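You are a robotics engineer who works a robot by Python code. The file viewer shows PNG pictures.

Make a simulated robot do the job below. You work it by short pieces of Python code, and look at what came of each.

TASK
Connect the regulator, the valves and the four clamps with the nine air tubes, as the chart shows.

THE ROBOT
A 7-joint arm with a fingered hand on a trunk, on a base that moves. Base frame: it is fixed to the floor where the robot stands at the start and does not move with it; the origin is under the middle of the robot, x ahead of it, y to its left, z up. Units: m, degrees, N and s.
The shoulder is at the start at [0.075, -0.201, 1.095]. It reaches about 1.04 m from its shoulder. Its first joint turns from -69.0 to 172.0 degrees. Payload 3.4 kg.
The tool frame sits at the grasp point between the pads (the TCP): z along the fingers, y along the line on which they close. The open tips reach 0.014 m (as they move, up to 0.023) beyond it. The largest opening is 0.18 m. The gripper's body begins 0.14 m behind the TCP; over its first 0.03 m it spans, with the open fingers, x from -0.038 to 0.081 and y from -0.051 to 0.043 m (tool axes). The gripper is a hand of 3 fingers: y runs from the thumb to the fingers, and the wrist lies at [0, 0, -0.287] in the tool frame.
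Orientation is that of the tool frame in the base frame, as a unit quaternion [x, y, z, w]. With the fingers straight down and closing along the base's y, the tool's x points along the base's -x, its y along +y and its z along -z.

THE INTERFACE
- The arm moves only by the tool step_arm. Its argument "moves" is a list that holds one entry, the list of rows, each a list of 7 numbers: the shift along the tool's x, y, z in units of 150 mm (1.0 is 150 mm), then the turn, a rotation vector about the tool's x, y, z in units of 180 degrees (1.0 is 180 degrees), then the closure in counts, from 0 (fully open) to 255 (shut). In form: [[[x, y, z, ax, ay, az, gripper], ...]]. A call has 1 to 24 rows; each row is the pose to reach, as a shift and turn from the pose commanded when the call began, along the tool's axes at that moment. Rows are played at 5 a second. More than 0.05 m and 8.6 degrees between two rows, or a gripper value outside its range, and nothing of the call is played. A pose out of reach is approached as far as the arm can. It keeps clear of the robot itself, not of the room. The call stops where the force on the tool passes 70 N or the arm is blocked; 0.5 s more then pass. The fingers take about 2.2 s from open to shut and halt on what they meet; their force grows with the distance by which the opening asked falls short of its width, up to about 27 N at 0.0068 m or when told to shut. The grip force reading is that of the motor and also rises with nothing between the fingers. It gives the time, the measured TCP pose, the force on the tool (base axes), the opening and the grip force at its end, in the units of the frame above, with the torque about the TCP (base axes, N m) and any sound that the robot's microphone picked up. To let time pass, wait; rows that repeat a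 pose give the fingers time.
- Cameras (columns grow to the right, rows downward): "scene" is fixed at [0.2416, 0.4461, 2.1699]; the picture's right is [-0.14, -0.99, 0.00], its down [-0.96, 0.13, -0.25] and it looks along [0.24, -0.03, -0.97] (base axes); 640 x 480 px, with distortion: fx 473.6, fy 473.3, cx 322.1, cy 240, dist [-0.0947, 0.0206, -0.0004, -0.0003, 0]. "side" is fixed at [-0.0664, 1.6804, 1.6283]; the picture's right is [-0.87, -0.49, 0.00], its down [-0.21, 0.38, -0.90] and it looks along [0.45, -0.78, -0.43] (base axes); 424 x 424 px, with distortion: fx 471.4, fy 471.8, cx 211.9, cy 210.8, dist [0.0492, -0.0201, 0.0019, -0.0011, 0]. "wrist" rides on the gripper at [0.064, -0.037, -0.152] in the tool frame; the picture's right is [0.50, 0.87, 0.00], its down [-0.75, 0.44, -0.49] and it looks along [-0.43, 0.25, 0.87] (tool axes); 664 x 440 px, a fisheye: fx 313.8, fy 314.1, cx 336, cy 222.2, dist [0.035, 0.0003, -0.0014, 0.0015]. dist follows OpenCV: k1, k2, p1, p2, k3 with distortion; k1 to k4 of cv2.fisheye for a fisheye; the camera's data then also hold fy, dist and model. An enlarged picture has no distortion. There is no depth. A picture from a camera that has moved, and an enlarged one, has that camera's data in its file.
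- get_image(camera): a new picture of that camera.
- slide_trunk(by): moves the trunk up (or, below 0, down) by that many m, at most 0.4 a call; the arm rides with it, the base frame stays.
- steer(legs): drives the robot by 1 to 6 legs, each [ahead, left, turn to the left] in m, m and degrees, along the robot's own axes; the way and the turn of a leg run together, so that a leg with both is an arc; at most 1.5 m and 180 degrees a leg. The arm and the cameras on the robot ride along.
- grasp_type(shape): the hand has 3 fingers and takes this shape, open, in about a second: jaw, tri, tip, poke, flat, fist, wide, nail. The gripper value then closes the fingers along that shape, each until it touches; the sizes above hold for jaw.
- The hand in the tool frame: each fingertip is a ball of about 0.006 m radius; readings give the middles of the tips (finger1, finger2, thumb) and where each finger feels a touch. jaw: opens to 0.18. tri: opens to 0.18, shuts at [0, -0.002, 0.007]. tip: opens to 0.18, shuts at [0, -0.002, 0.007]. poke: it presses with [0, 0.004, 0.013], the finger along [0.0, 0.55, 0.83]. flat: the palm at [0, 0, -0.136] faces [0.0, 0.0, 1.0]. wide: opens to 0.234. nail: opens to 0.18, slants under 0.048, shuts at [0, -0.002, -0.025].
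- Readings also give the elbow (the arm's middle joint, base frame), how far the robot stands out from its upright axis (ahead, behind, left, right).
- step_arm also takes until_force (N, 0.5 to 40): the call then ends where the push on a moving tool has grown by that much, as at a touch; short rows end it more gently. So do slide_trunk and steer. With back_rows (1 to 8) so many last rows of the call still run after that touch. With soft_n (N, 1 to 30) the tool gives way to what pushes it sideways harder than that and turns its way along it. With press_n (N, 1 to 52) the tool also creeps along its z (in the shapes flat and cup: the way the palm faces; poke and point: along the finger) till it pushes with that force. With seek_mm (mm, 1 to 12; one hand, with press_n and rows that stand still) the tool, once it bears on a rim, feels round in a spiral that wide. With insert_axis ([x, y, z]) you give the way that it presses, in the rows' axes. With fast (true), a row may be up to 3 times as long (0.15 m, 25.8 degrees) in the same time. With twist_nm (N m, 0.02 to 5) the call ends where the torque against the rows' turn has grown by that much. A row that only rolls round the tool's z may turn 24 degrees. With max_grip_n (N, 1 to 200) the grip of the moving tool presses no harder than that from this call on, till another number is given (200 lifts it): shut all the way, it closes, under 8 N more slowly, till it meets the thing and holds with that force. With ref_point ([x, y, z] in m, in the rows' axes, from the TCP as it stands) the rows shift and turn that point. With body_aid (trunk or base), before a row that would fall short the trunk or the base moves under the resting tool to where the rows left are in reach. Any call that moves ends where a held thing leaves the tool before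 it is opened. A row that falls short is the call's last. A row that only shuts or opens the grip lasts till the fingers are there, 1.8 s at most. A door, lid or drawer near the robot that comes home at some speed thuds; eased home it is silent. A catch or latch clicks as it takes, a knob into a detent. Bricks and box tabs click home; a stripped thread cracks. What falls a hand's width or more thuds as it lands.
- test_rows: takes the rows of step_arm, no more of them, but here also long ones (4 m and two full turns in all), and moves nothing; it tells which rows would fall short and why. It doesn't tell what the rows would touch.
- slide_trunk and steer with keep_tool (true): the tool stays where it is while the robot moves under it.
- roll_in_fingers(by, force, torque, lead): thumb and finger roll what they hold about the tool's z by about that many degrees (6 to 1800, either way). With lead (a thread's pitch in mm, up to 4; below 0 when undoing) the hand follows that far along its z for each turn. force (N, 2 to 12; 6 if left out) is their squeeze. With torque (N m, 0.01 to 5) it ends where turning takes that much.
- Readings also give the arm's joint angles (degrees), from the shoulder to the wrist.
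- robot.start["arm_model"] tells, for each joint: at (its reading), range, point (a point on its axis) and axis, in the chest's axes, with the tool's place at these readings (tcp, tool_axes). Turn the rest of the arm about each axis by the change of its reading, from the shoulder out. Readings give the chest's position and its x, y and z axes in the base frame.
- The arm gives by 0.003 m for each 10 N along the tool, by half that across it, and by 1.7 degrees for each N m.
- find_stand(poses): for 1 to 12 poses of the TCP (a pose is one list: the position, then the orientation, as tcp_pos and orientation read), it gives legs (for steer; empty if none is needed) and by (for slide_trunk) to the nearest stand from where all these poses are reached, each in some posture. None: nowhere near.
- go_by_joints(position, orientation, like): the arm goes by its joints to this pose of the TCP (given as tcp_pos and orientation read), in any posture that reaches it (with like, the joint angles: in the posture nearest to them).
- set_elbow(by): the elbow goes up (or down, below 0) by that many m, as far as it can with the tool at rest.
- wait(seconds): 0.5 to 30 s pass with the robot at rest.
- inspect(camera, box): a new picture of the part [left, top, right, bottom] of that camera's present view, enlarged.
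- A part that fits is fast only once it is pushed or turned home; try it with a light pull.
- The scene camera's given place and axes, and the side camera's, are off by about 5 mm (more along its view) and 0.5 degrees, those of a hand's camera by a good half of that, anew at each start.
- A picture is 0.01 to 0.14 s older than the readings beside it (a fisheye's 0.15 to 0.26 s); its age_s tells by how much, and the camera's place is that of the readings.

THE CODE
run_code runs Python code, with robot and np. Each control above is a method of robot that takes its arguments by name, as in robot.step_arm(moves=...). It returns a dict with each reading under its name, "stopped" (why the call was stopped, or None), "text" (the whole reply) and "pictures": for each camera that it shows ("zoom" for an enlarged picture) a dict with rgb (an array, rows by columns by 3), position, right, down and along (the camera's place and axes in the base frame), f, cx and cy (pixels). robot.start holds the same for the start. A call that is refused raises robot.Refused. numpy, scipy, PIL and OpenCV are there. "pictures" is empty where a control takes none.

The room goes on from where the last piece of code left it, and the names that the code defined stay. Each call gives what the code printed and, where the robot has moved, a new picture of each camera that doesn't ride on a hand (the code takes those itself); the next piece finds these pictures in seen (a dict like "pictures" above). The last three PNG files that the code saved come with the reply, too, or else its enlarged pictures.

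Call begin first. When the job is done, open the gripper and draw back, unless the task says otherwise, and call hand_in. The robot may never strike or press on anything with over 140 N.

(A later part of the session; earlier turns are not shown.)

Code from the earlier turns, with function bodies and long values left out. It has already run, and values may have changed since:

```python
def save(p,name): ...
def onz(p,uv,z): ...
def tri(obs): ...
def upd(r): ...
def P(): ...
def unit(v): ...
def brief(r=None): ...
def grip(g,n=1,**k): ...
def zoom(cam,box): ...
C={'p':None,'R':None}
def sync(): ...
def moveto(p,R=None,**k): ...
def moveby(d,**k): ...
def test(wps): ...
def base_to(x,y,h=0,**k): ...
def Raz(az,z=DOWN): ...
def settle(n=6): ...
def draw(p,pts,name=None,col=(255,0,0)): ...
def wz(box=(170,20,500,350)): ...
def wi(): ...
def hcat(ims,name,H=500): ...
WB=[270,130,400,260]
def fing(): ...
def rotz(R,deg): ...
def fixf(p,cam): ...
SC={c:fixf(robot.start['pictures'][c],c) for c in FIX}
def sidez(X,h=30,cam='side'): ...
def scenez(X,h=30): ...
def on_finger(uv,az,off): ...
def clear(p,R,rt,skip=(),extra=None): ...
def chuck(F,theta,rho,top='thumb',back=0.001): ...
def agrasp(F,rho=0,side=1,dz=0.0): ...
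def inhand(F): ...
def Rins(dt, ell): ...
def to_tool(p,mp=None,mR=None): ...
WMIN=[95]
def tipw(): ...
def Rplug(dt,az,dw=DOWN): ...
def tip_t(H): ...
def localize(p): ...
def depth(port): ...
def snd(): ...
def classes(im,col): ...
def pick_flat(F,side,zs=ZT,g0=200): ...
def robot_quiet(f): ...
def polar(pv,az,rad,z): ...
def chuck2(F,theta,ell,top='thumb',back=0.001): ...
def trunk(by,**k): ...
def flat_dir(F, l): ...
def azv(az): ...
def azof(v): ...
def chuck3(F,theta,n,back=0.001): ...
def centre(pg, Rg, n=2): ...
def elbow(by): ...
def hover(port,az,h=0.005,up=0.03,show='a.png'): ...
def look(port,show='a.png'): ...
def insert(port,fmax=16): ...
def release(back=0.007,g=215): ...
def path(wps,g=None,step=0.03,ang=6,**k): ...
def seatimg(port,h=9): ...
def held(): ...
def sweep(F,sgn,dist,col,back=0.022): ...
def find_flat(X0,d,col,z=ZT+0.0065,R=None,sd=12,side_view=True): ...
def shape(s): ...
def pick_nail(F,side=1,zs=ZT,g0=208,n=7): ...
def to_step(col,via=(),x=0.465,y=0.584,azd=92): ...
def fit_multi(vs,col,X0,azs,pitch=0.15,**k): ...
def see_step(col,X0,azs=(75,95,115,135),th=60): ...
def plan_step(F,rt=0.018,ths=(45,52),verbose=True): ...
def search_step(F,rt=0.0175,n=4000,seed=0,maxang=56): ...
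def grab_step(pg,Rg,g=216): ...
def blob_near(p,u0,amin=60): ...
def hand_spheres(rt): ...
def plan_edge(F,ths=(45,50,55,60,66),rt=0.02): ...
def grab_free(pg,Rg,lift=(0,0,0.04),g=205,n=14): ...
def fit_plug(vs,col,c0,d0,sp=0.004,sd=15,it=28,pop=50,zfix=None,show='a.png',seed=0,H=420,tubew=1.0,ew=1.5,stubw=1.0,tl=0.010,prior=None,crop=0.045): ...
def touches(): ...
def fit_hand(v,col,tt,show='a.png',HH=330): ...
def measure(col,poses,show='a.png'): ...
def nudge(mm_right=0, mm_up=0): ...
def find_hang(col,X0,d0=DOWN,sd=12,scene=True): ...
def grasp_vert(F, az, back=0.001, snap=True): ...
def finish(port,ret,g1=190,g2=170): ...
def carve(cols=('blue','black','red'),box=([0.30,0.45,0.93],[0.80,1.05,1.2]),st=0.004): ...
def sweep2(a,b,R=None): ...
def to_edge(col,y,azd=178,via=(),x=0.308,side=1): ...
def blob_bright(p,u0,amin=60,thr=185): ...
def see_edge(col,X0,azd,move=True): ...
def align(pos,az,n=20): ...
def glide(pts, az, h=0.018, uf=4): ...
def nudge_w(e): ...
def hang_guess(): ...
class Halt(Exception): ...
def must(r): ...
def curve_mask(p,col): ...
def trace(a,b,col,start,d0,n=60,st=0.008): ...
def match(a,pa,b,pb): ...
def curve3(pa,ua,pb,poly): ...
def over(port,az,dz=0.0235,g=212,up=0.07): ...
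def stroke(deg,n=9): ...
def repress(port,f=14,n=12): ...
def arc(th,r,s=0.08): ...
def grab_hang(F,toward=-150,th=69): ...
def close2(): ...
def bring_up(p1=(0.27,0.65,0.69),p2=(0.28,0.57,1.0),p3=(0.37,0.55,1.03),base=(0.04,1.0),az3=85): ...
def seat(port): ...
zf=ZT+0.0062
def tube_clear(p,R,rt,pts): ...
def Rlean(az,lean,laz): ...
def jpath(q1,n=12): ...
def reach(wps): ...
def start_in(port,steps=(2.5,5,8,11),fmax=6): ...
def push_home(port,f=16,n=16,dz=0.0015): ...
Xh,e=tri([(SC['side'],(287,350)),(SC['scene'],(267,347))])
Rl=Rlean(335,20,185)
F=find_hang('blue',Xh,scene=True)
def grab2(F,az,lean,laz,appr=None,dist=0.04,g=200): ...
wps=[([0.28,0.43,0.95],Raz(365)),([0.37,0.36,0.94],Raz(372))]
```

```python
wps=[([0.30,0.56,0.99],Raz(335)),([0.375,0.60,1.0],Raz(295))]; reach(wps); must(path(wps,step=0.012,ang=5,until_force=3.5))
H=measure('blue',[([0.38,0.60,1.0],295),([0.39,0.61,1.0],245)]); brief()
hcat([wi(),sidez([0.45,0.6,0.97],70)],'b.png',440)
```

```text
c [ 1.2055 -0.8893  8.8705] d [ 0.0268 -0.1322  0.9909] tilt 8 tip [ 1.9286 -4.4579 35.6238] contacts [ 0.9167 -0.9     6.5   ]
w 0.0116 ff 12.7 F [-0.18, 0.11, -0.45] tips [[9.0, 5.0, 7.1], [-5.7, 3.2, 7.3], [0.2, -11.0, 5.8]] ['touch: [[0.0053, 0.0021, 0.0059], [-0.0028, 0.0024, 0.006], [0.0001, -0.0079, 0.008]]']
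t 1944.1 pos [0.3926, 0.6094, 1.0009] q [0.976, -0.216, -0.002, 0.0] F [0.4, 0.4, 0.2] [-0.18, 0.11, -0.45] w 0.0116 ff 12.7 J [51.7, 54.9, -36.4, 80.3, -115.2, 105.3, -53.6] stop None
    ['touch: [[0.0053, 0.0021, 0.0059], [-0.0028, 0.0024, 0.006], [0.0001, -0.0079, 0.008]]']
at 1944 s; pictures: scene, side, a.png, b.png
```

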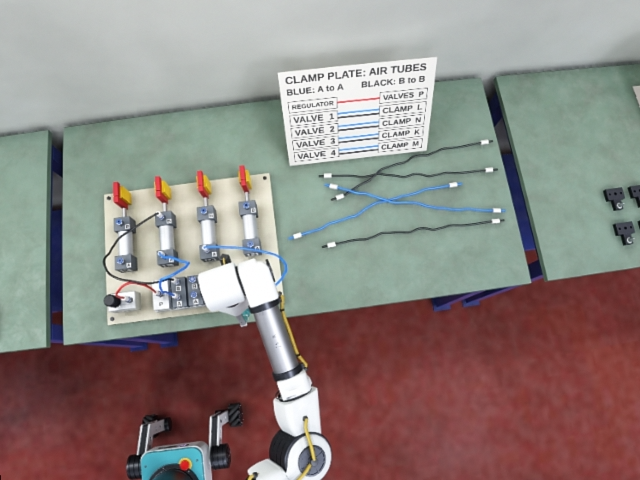

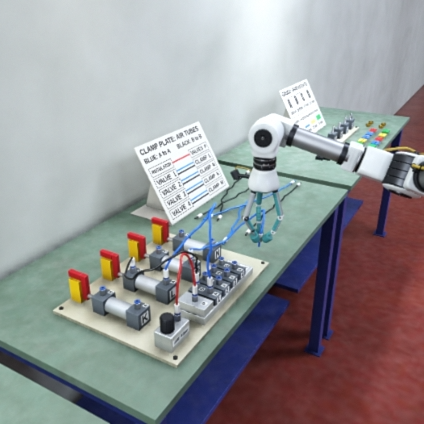

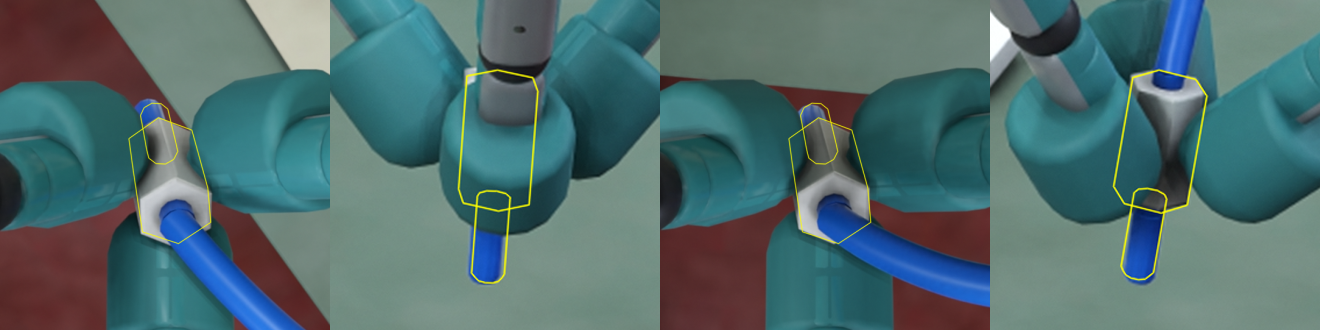

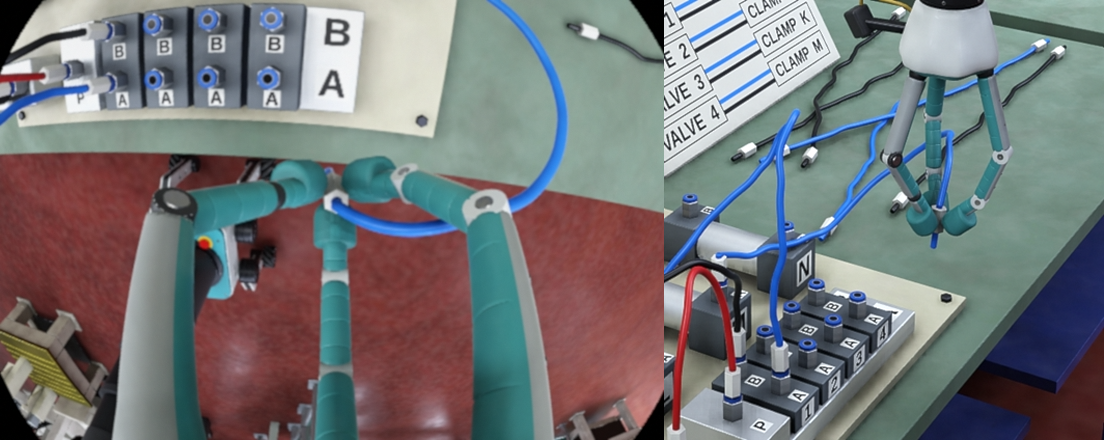

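```python
glide([[0.42,0.64,0.955],[0.445,0.659,0.948]],245,uf=3)
hover('4A',245,up=0); brief()
hcat([wi(),sidez([0.47,0.68,1.02],70)],'b.png',440)
```

```text
clear (0.0172, 'f3A', 31)
seen 6 offset [ 2.1979 -0.4158  0.0153] [ 2.7277 -0.9896 -0.3651]
w 0.0124 ff 12.6 F [0.16, 0.24, -0.15] tips [[9.0, 5.0, 7.1], [-6.5, 3.0, 6.4], [-0.1, -11.4, 5.6]] ['touch: [[0.0058, 0.0025, 0.0057], [-0.0045, 0.0017, 0.0068], [0.001, -0.0076, 0.0059]]']
t 1950.8 pos [0.4442, 0.6604, 0.9659] q [0.973, -0.219, -0.027, 0.062] F [0.0, -0.2, -0.3] [0.16, 0.24, -0.15] w 0.0124 ff 12.6 J [63.0, 42.8, -51.6, 66.9, -121.0, 104.6, -50.8] stop None
    ['touch: [[0.0058, 0.0025, 0.0057], [-0.0045, 0.0017, 0.0068], [0.001, -0.0076, 0.0059]]']
at 1951 s; pictures: scene, side, a.png, b.png
```

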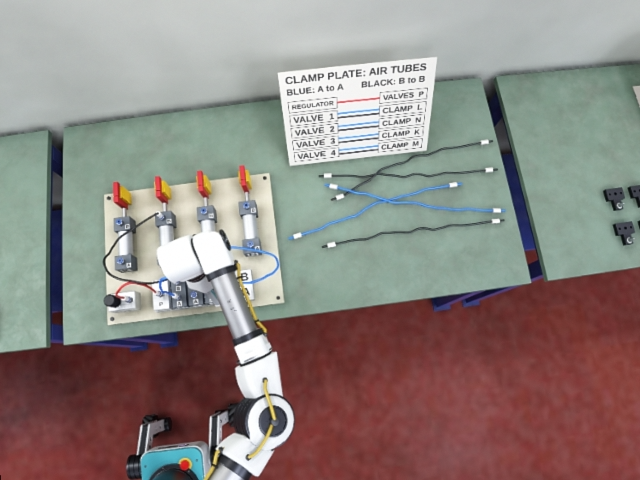

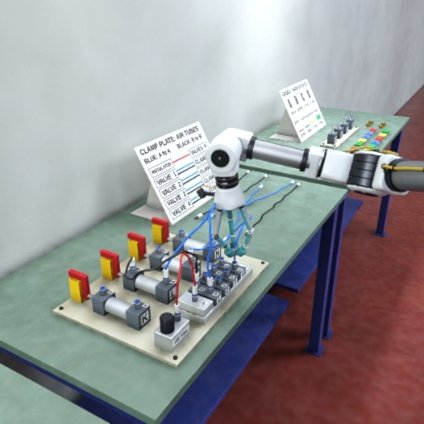

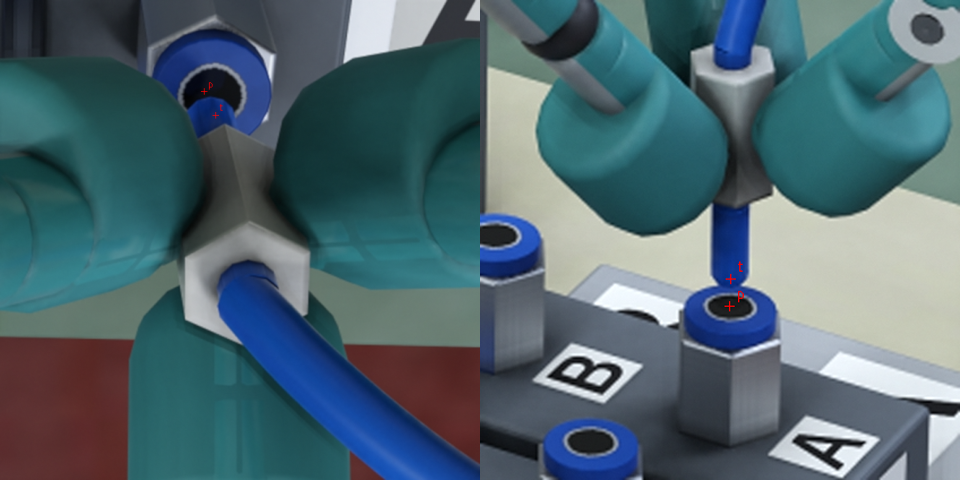

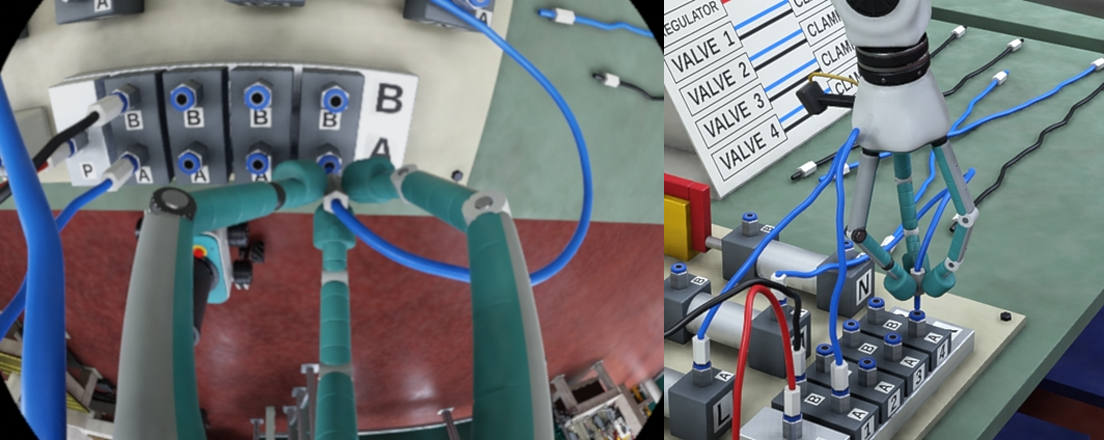

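```python
seat('4A')
```

```text
(2.5, np.float64(2.8), [0.1, 0.0, 0.0], 0.0124)
(5, np.float64(4.6), [-0.1, -0.4, 1.5], 0.0124)
(10, np.float64(8.2), [-0.2, -0.4, 3.4], 0.0123)
(15, np.float64(11.0), [-0.4, -1.1, 8.2], 0.0124)
(19, np.float64(14.9), [-0.2, -0.4, 7.9], 0.0116)
(21, np.float64(16.1), [-1.1, -0.2, 8.5], 0.0117)
(22.5, np.float64(16.6), [-1.5, -1.0, 9.8], 0.0124)
(24, np.float64(18.0), [-0.5, -0.6, 11.6], 0.0124)
(25.5, np.float64(18.2), [-0.3, -1.5, 13.5], 0.0125)
(27, np.float64(18.0), [-0.7, -1.1, 17.2], 0.0138)
released at [0.07, -1.41, 5.43]
w 0.0266 ff 0.1 F [-0.23, -0.29, 0.28] tips [[15.9, 10.7, 7.2], [-16.0, 9.4, 7.0], [0.1, -17.9, 7.1]] []
at 1980 s; pictures: scene, side, a.png
```

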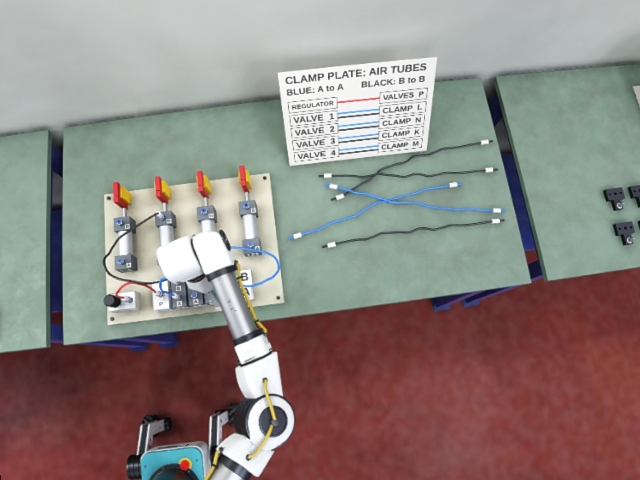

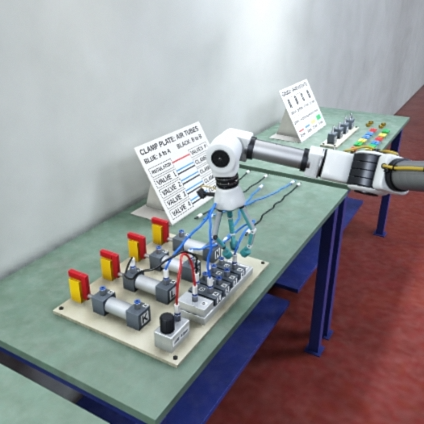

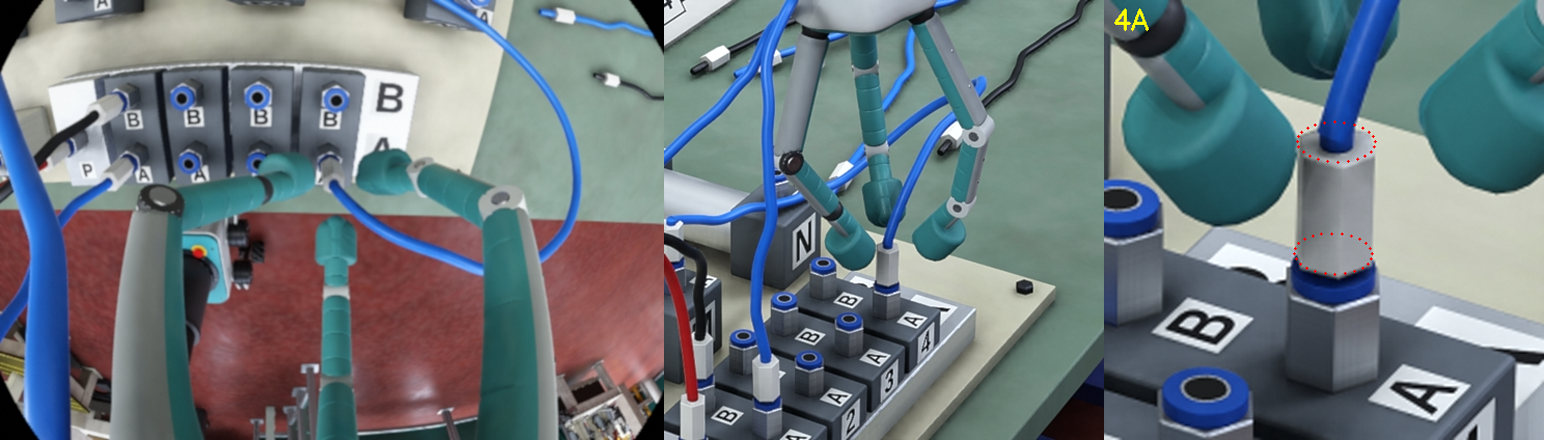

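```python
must(moveby([-0.003,0.0,0.04],g=195,step=0.008,until_force=2.5)); must(moveby([-0.02,-0.01,0.08],step=0.012,until_force=2.5))
must(moveto([0.27,0.55,1.16],Raz(220),step=0.025,ang=7)); settle()
k=fixf(zoom('scene',[275,125,525,312]),'scene'); save(k,'a.png')
hcat([sidez([0.52,0.68,1.0],75),scenez([0.55,0.68,0.95],75)],'b.png',500)
```

```text
at 1989 s; pictures: scene, side, a.png, b.png
```

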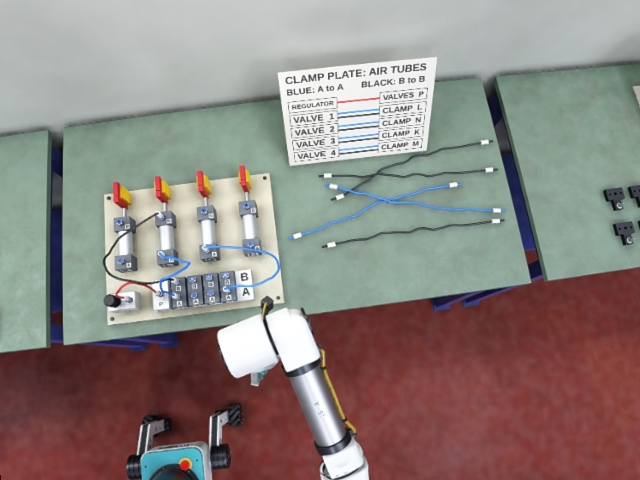

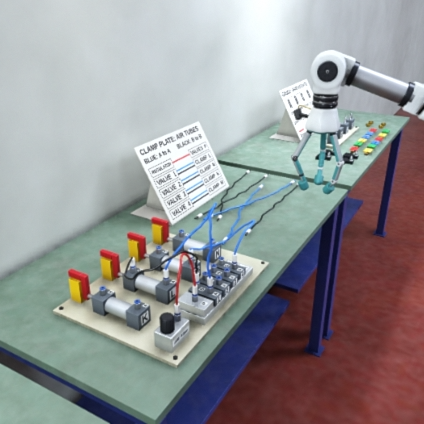

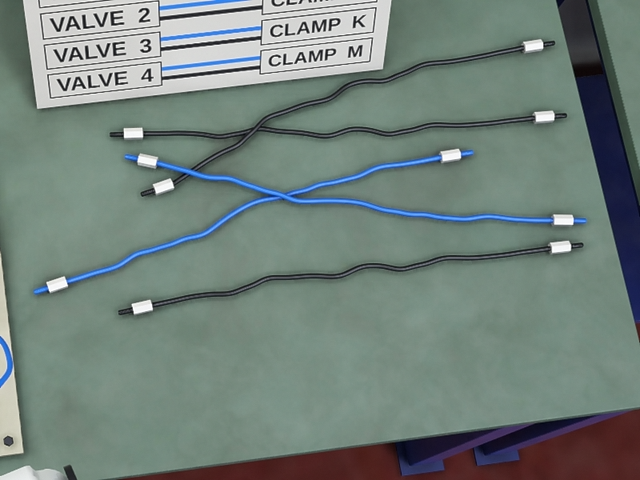

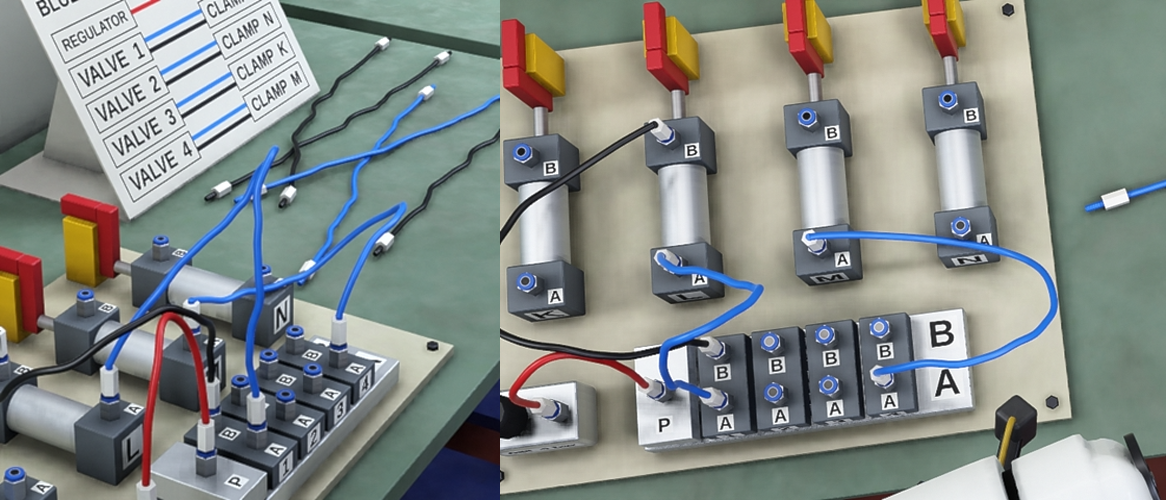

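```python
Xb=onz(k,(141,307),zf); db=unit(onz(k,(119,312),zf)-Xb); print(Xb,azof(db),onz(k,(560,247),zf))
must(moveto([0.25,0.48,1.12],Raz(190),step=0.025,ang=7))
base_to(0.0,0.85); settle(10); sync()
shape('jaw')
F=find_flat(Xb,db,'black',z=zf,side_view=False); brief()
```

```text
[0.5458 0.362  0.8562] 94.9 [ 0.5472 -0.1319  0.8562]
{'c': array([0.5458, 0.362 , 0.8562]), 'd': array([-0.0928,  0.9957,  0.    ]), 'a': array([0.5095, 0.0475, 0.8591]), 'b': array([ 0.8554,  0.0797, -0.5117]), 's': 385}
t 2000.4 pos [0.5664, 0.3347, 0.9566] q [0.736, -0.677, -0.002, 0.001] F [-0.1, -0.1, -0.2] [-0.15, 0.24, 0.08] w 0.1094 ff 0.0 J [69.1, 63.0, -70.0, 63.4, -99.1, 86.7, -6.4] stop None
at 2000 s; pictures: scene, side, a.png
```

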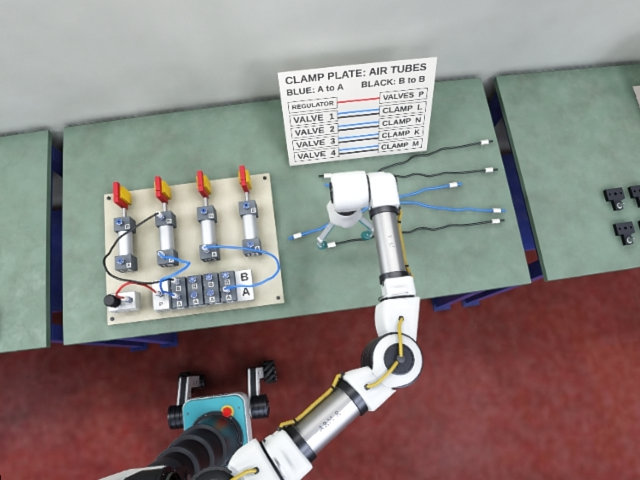

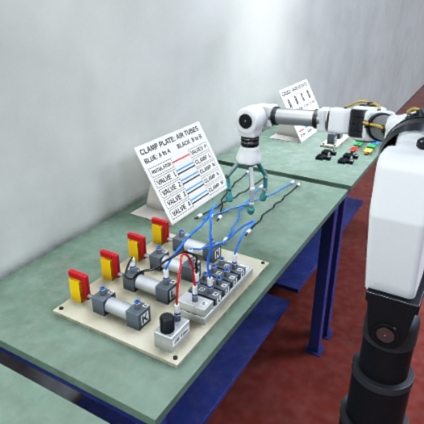

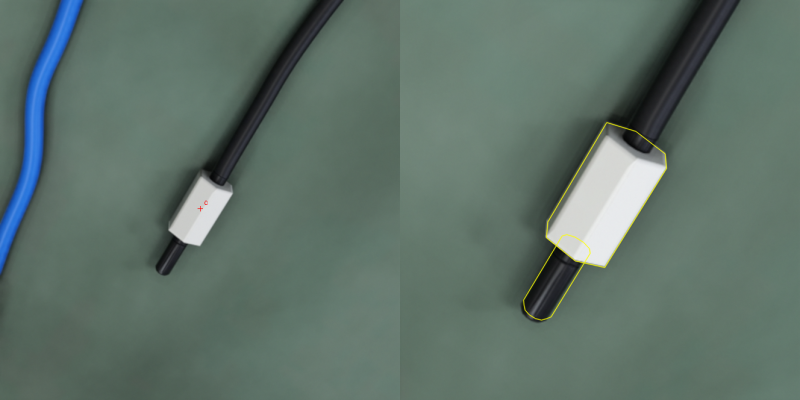

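```python
r=pick_nail(F); print(held())
if held():
    moveby([-0.02,0,0.02],step=0.006); moveto(C['p'],rotz(C['R'],35),ang=4); settle(); fing()
    hcat([wz([230,90,440,300]),sidez(P()+[0,0,0.025],30)],'a.png',440)
```

```text
touch z 0.8328
w 0.0322 ff 0.1 F [0.2, -0.2, 1.1] tips [[20.7, 10.6, -25.3], [-20.4, 11.5, -24.5], [0.4, -23.2, -25.4]] ['touch: [-, -, [0.0, -0.0226, -0.0169]]']
w 0.0165 ff 5.0 F [-0.78, -0.71, 3.27] tips [[11.7, 7.1, -26.0], [-8.8, 7.0, -27.4], [-0.6, -15.4, -26.3]] ['touch: [[0.0084, 0.0044, -0.0237], [-0.0088, 0.0015, -0.0234], [0.0003, -0.011, -0.0248]]']
w 0.0149 ff 4.8 F [-0.18, -0.06, 0.08] tips [[9.6, 6.3, -25.6], [-8.8, 5.6, -25.9], [0.5, -13.9, -25.4]] ['touch: [[0.0066, 0.004, -0.024], [-0.007, 0.0014, -0.0219], [-0.0014, -0.01, -0.0229]]']
True
w 0.0146 ff 4.7 F [-0.23, -0.34, -0.25] tips [[9.6, 6.3, -25.6], [-8.8, 5.6, -25.9], [0.5, -13.9, -25.4]] ['touch: [[0.006, 0.0044, -0.0241], [-0.0066, 0.0007, -0.0217], [-0.0005, -0.0102, -0.0227]]']
at 2021 s; pictures: scene, side, b.png, a.png
```

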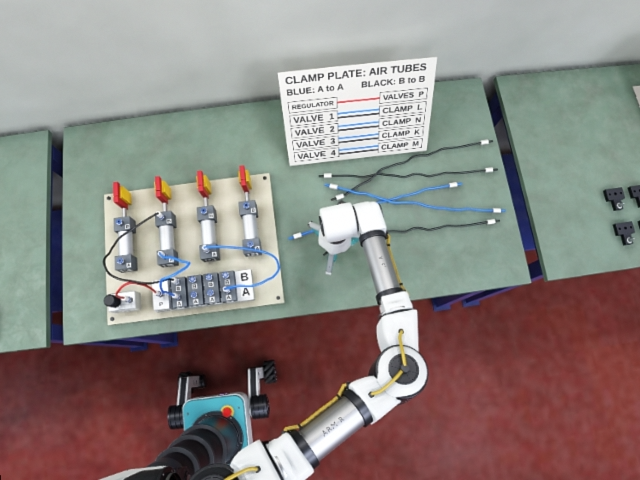

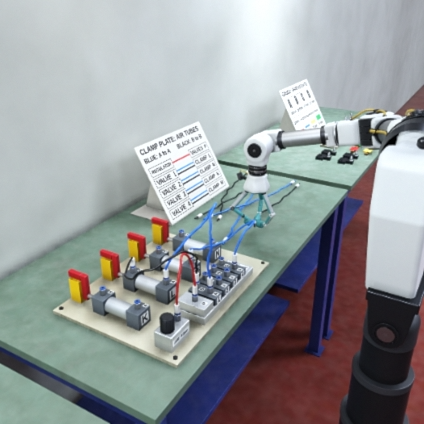

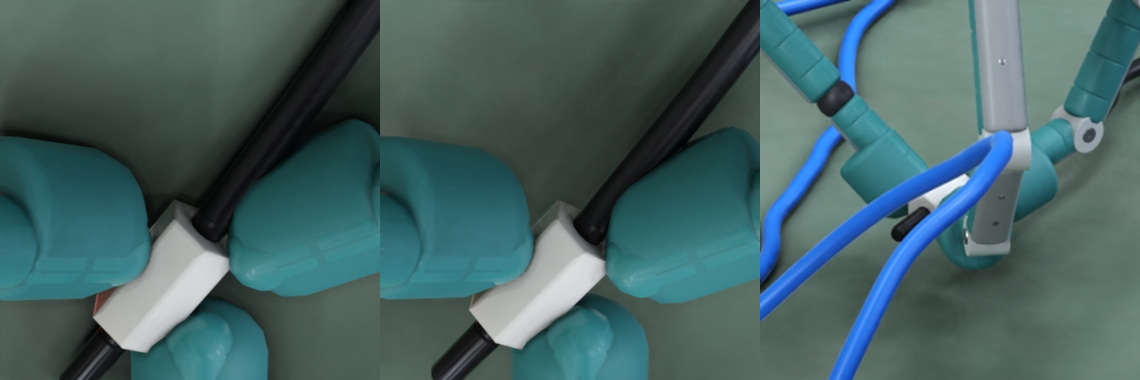

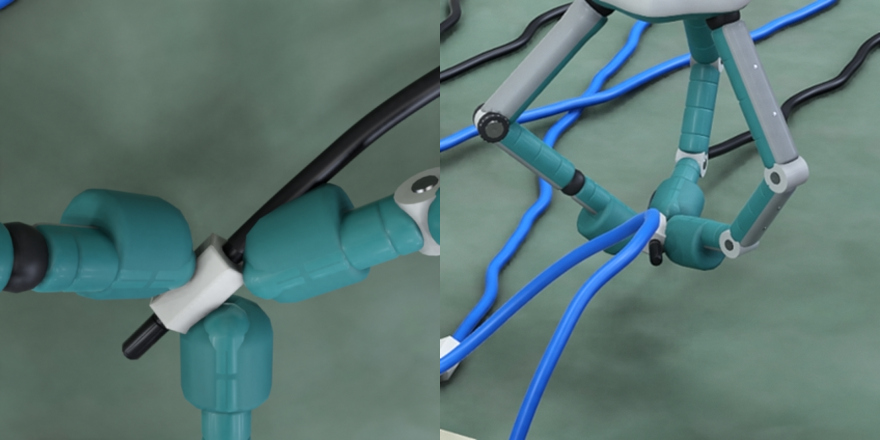

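```python
def lay_edge(x=0.297,y=0.30,az=238,via=()):
    o=np.array([0,0,-0.027])
    wps=[(np.array(v[:3])+o,Raz(v[3])) for v in via]+[(np.array([x+0.08,y+0.03,0.878])+o,Raz(az-8)),(np.array([x,y,0.868])+o,Raz(az))]
    reach(wps); must(path(wps,step=0.012,ang=5)); settle(); fing()
    if not held(): raise Halt('lost')
    i0=wi(); moveby([0.002,0,-0.008],step=0.003,until_force=2)
    grip(200,2); upd(robot.wait(seconds=1))
    must(moveby([0,0,0.07],step=0.008,until_force=2.5)); moveto([x+0.01,y+0.015,0.97],step=0.02); shape('tri'); grip(120,2); settle()
    hcat([i0,wi(),sidez([x+0.02,y,0.85],30)],'b.png',400)
lay_edge(y=0.295)
```

```text
w 0.0146 ff 5.0 F [-0.05, -0.09, 0.03] tips [[8.5, 7.2, -25.6], [-8.8, 5.6, -25.9], [0.5, -13.9, -25.4]] ['touch: [[0.0058, 0.0042, -0.0239], [-0.0065, 0.0012, -0.022], [-0.0015, -0.0104, -0.0236]]']
at 2038 s; pictures: scene, side, b.png
```

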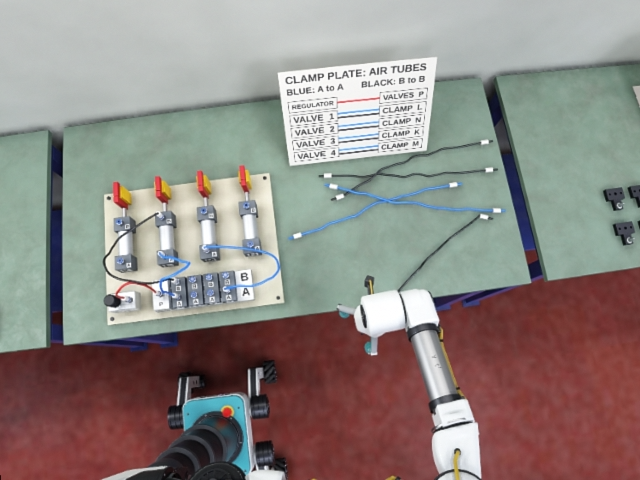

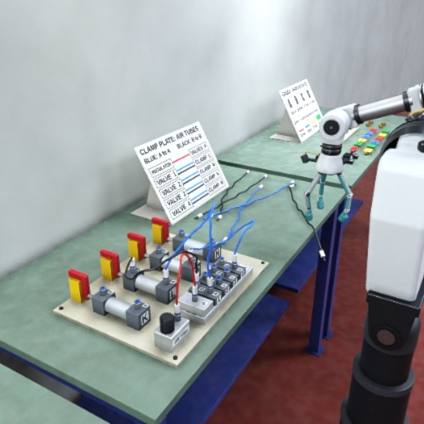

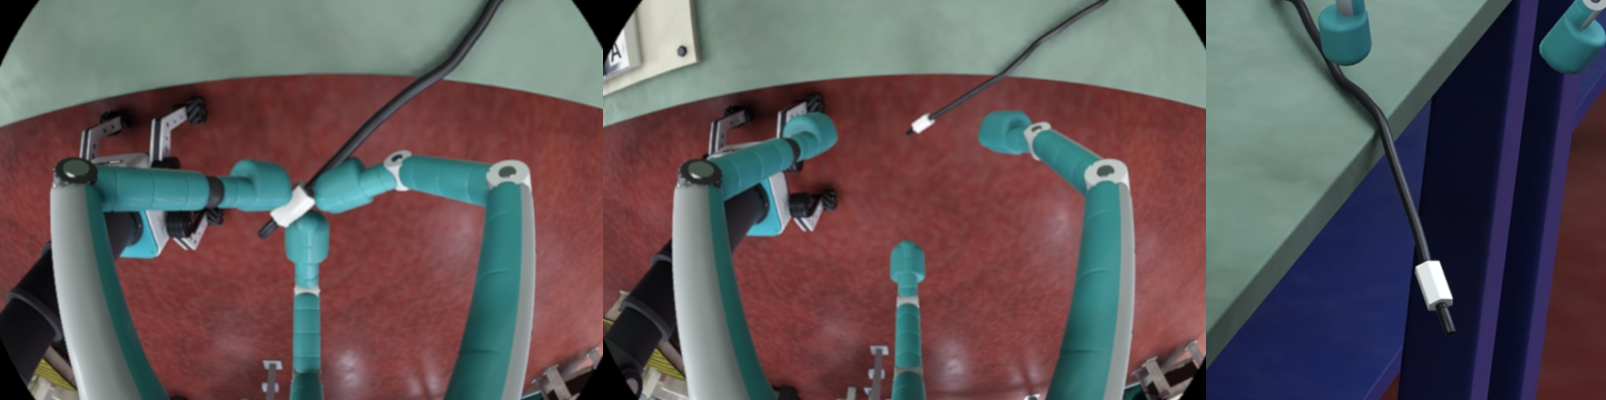

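```python
Xe,e=tri([(SC['side'],(321.5,253)),(wi(),((922-603)*1.1,123*1.1))]); print(Xe,e)
F=see_edge('black',Xe,130); 
if F: rf=plan_edge(F); print('pitch',np.degrees(np.arcsin(F['d'][2])))
brief()
```

```text
[0.3015 0.2956 0.8092] [0.00010389678132729805, 0.00010389678132730226]
[0.2996 0.2953 0.8085] [0.00026095003356133907, 0.0002609500335614484]
{'c': array([0.2998, 0.2927, 0.805 ]), 'd': array([-0.5778,  0.6497, -0.4941]), 'a': array([-0.4838,  0.215 ,  0.8484]), 'b': array([0.6574, 0.7292, 0.1901]), 's': 545} 131.6
flat at -13
45 [(-73, 0.0276), (-43, 0.0164), (-28, 0.007), (-13, -0.0035), (2, -0.0112), (17, -0.0193), (47, -0.0202)]
50 [(-73, 0.0211), (-43, 0.0128), (-28, 0.0035), (-13, -0.0067), (2, -0.0132), (17, -0.0228), (47, -0.0224)]
55 [(-73, 0.0144), (-43, 0.0094), (-28, -0.001), (-13, -0.0093), (2, -0.016), (17, -0.0234), (47, -0.0245)]
60 [(-73, 0.0073), (-43, 0.0055), (-28, -0.005), (-13, -0.0118), (2, -0.0203), (17, -0.0236), (47, -0.021)]
66 [(-73, -0.0026), (-43, 0.0002), (-28, -0.0086), (-13, -0.0156), (2, -0.0241), (17, -0.0231), (47, -0.0228)]
pitch -29.607560734395914
t 2041.2 pos [0.3307, 0.2767, 0.8909] q [0.918, 0.334, -0.073, -0.201] F [0.4, -0.5, 0.4] [-0.04, 0.06, 0.24] w 0.1152 ff 0.0 J [46.3, 82.3, -69.8, 65.8, -73.0, 87.8, -151.9] stop None
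at 2041 s; pictures: scene, side, a.png
```

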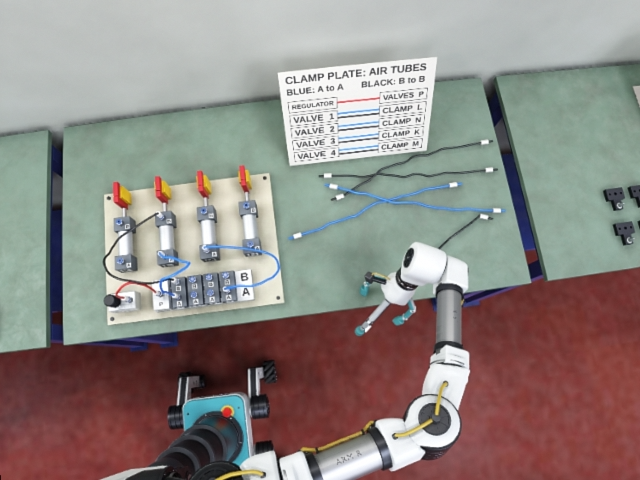

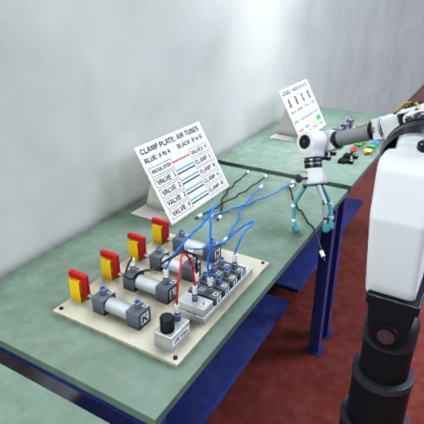

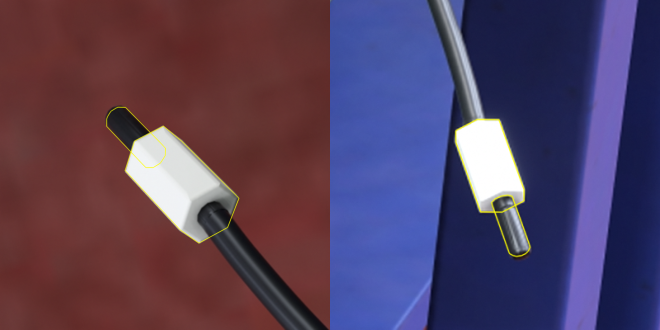

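```python
pg,Rg=chuck(F,54,rf-30); print(pg,Rg[:,2],azof(Rg[:,1]),clear(pg,Rg,0.021))
def grab3(pg,Rg,g=205):
    pre=pg-0.025*Rg[:,2]
    reach([(pre-0.03*Rg[:,2],Rg),(pg,Rg)])
    must(moveto(pre-0.03*Rg[:,2],Rg,step=0.012,ang=5)); must(moveto(pre,Rg,g=g,step=0.01,until_force=3)); centre(pre,Rg)
    must(moveto(pg-0.008*Rg[:,2],Rg,step=0.004,until_force=3)); grip(213,1)
    must(moveto(pg,Rg,step=0.003,until_force=3)); print('off',centre(pg,Rg)*1000); brief()
    hcat([draw(wz(WB),{'c':F['c']}),draw(sidez(F['c'],16),{'c':F['c']})],'b.png',400)
grab3(pg,Rg)
```

```text
[0.3006 0.2876 0.8109] [-0.028   0.6305 -0.7757] -14.1 (0.0097, 'table', 4)
Traceback (most recent call last):
  File "code224", line 9, in <module>
    grab3(pg,Rg)
    ~~~~~^^^^^^^
  File "code224", line 4, in grab3
    reach([(pre-0.03*Rg[:,2],Rg),(pg,Rg)])
    ~~~~~^^^^^^^^^^^^^^^^^^^^^^^^^^^^^^^^^
  File "code202", line 6, in reach
    if 'every row' not in t: raise Halt(t)
                             ^^^^^^^^^^^^^
Halt: would fall short: row 1, 2 (row 1: joint 7 at its end (1 is at the shoulder); short by 0.036 m and 29.0 degrees; another posture of the arm reaches the last pose; with body_aid the robot looks for a place from which the rows are in reach)
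at 2041 s; pictures: scene, side
```

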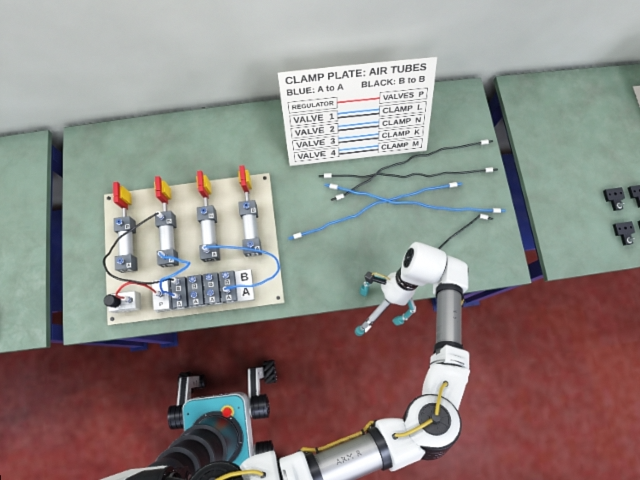

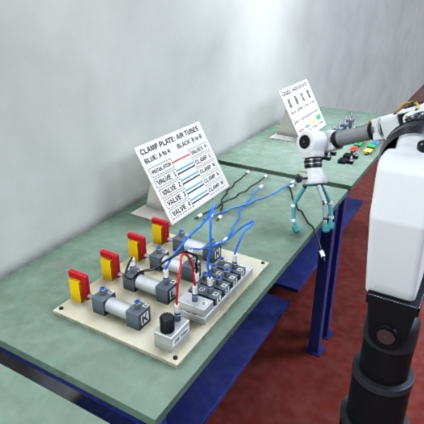

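```python
must(moveto([0.27,0.27,0.95],Raz(285),step=0.015,ang=5))
base_to(-0.05,0.55,keep_tool=True); settle(10); sync(); brief()
grab3(pg,Rg)
```

```text
t 2050.8 pos [0.2709, 0.2735, 0.9479] q [0.992, 0.129, 0.003, 0.0] F [-0.3, -0.7, 0.4] [0.13, -0.13, -0.11] w 0.1152 ff 0.1 J [49.2, 76.1, -61.6, 129.3, -105.2, 86.7, -54.2] stop None
off [-0.6127  0.5889  0.8591]
t 2064.2 pos [0.3, 0.2882, 0.8118] q [0.764, 0.551, 0.182, -0.282] F [0.4, -0.6, 0.5]  w 0.0302 ff 0.0 J [3.1, 69.4, -36.2, 93.9, -71.0, 58.6, -167.8] stop None
at 2064 s; pictures: scene, side, b.png
```

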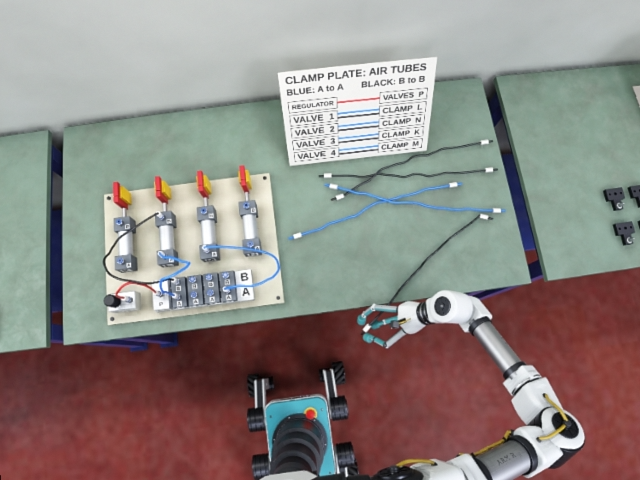

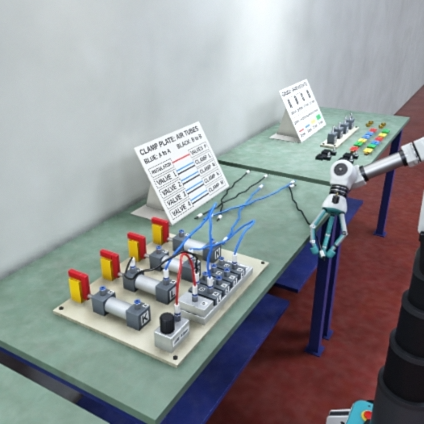

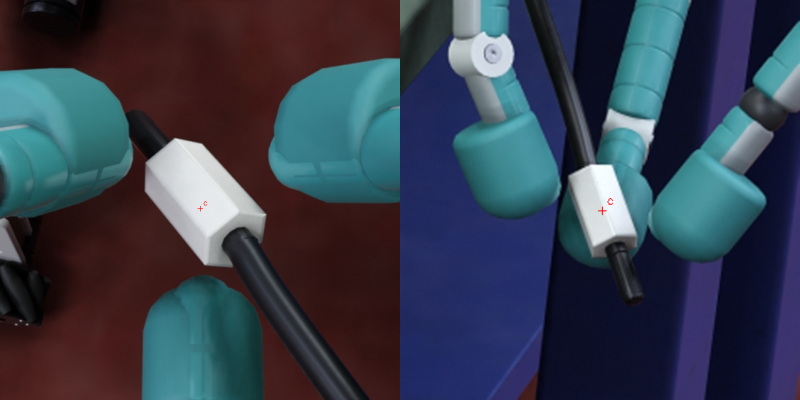

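```python
print(close2())
```

```text
w 0.0118 ff 7.4 F [0.09, -0.01, 0.08] tips [[11.0, 6.3, 6.3], [-9.6, 4.6, 6.7], [0.5, -9.6, 5.6]] ['touch: [[0.0056, 0.0038, 0.0058], [-0.006, 0.0023, 0.0061], [0.0008, -0.0059, 0.0084]]']
w 0.0119 ff 13.0 F [-0.25, -0.26, -0.14] tips [[8.8, 5.2, 6.6], [-9.6, 4.6, 6.7], [-0.1, -7.8, 5.6]] ['touch: [[0.0055, 0.0031, 0.0056], [-0.0058, 0.0048, 0.0057], [0.0004, -0.0044, 0.0077]]']
True
at 2067 s; pictures: scene, side, a.png
```

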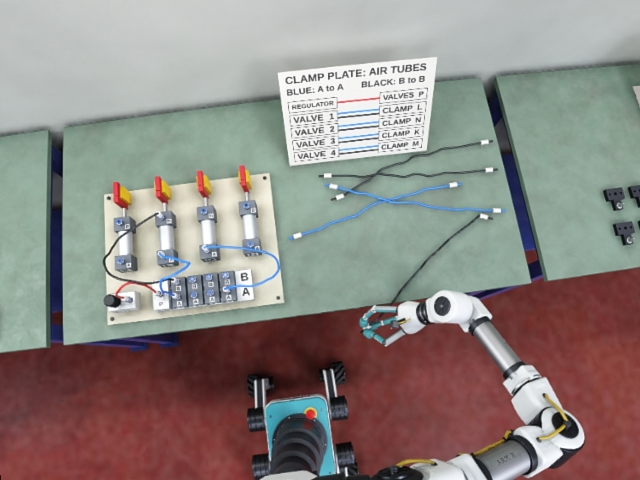

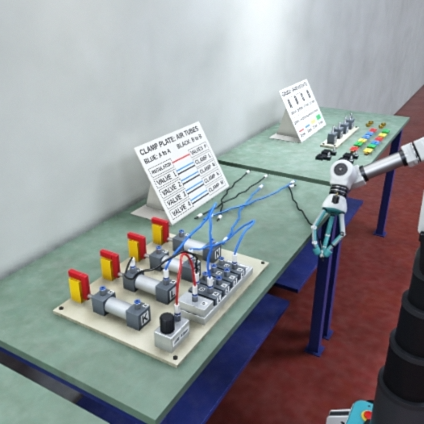

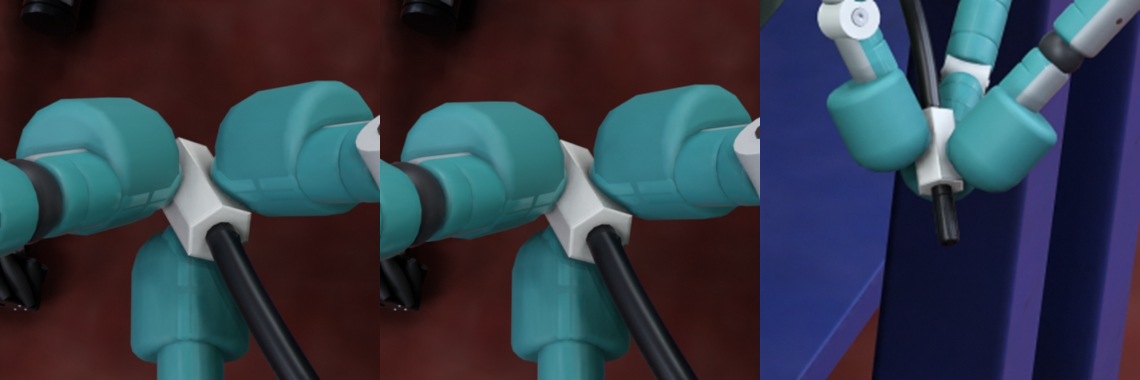

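```python
wps=[(C['p']+[-0.005,0.005,0.07],C['R']),([0.30,0.31,1.0],Raz(310)),([0.32,0.30,1.2],Raz(290)),([0.32,0.33,1.29],Raz(280))]
reach(wps); must(path(wps,step=0.015,ang=4)); settle(); fing(); brief()
hcat([wz(WB),sidez(tipw(),16),sidez([0.36,0.25,1.08],80)],'a.png',424)
```

```text
w 0.0102 ff 12.7 F [-0.02, 0.24, -0.33] tips [[8.2, 6.0, 6.0], [-9.0, 4.6, 6.0], [-0.1, -9.1, 5.8]] ['touch: [[0.0049, 0.0037, 0.0065], [-0.0055, 0.0041, 0.0069], [0.0002, -0.0046, 0.007]]']
t 2076.2 pos [0.3193, 0.3306, 1.2901] q [0.996, 0.089, 0.001, -0.001] F [0.3, 0.4, -1.0] [-0.02, 0.24, -0.33] w 0.0102 ff 12.7 J [119.7, 58.1, -86.8, 111.1, -64.6, 110.0, -42.8] stop None
    ['touch: [[0.0049, 0.0037, 0.0065], [-0.0055, 0.0041, 0.0069], [0.0002, -0.0046, 0.007]]']
at 2076 s; pictures: scene, side, a.png
```

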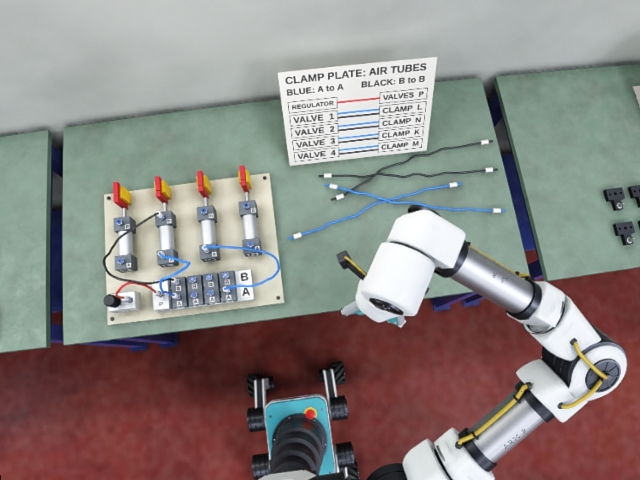

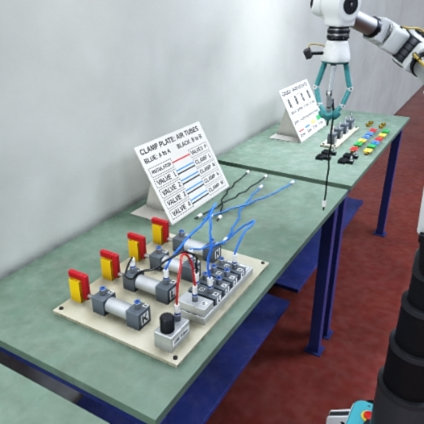

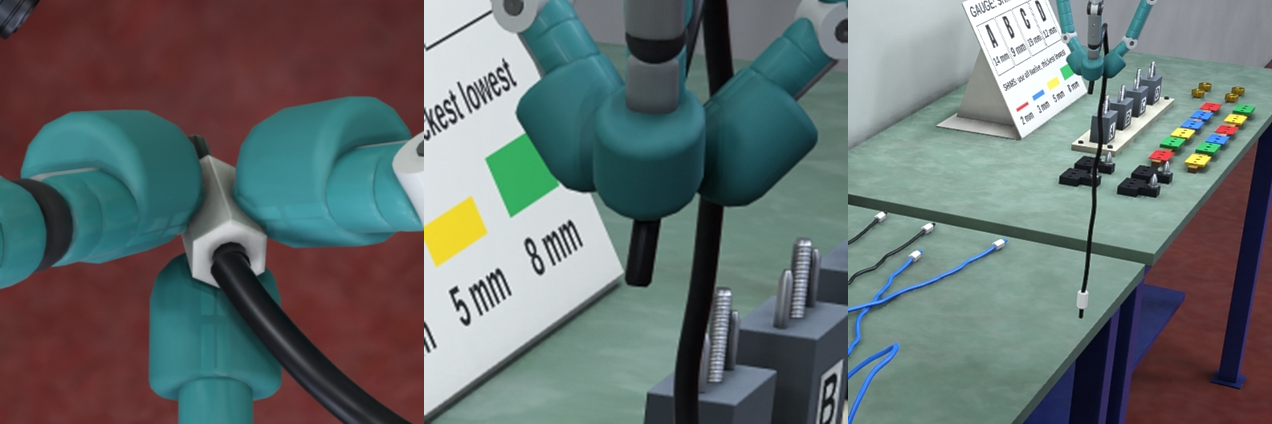

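```python
wps=[([0.28,0.40,1.27],Raz(245)),([0.29,0.46,1.12],Raz(215))]; reach(wps); must(path(wps,step=0.015,ang=5))
base_to(-0.12,0.98,keep_tool=True); settle(10); sync(); brief()
H=measure('black',[([0.33,0.52,1.09],260),([0.34,0.53,1.09],215)])
hcat([wi(),sidez([0.42,0.6,1.0],70)],'b.png',440)
```

```text
t 2094.9 pos [0.2907, 0.4594, 1.119] q [0.888, -0.46, -0.001, 0.002] F [0.5, 1.0, 0.0] [0.08, 0.17, -0.38] w 0.0117 ff 13.7 J [110.6, 86.9, -99.8, 94.2, -88.6, 100.4, -28.4] stop None
    ['touch: [[0.0047, 0.0036, 0.0058], [-0.0059, 0.0025, 0.0058], [0.001, -0.0051, 0.0073]]']
c [-0.2395 -0.052   8.0592] d [ 0.0068 -0.2039  0.979 ] tilt 12 tip [-0.0559 -5.5578 34.4913] contacts [-0.2667  0.2667  6.4   ]
w 0.012 ff 13.6 F [0.34, 0.28, -0.27] tips [[8.8, 5.0, 5.8], [-8.9, 3.8, 5.6], [-0.1, -9.1, 5.8]] ['touch: [[0.0046, 0.0043, 0.0057], [-0.0058, 0.003, 0.0062], [-0.0001, -0.006, 0.0069]]']
at 2105 s; pictures: scene, side, a.png, b.png
```

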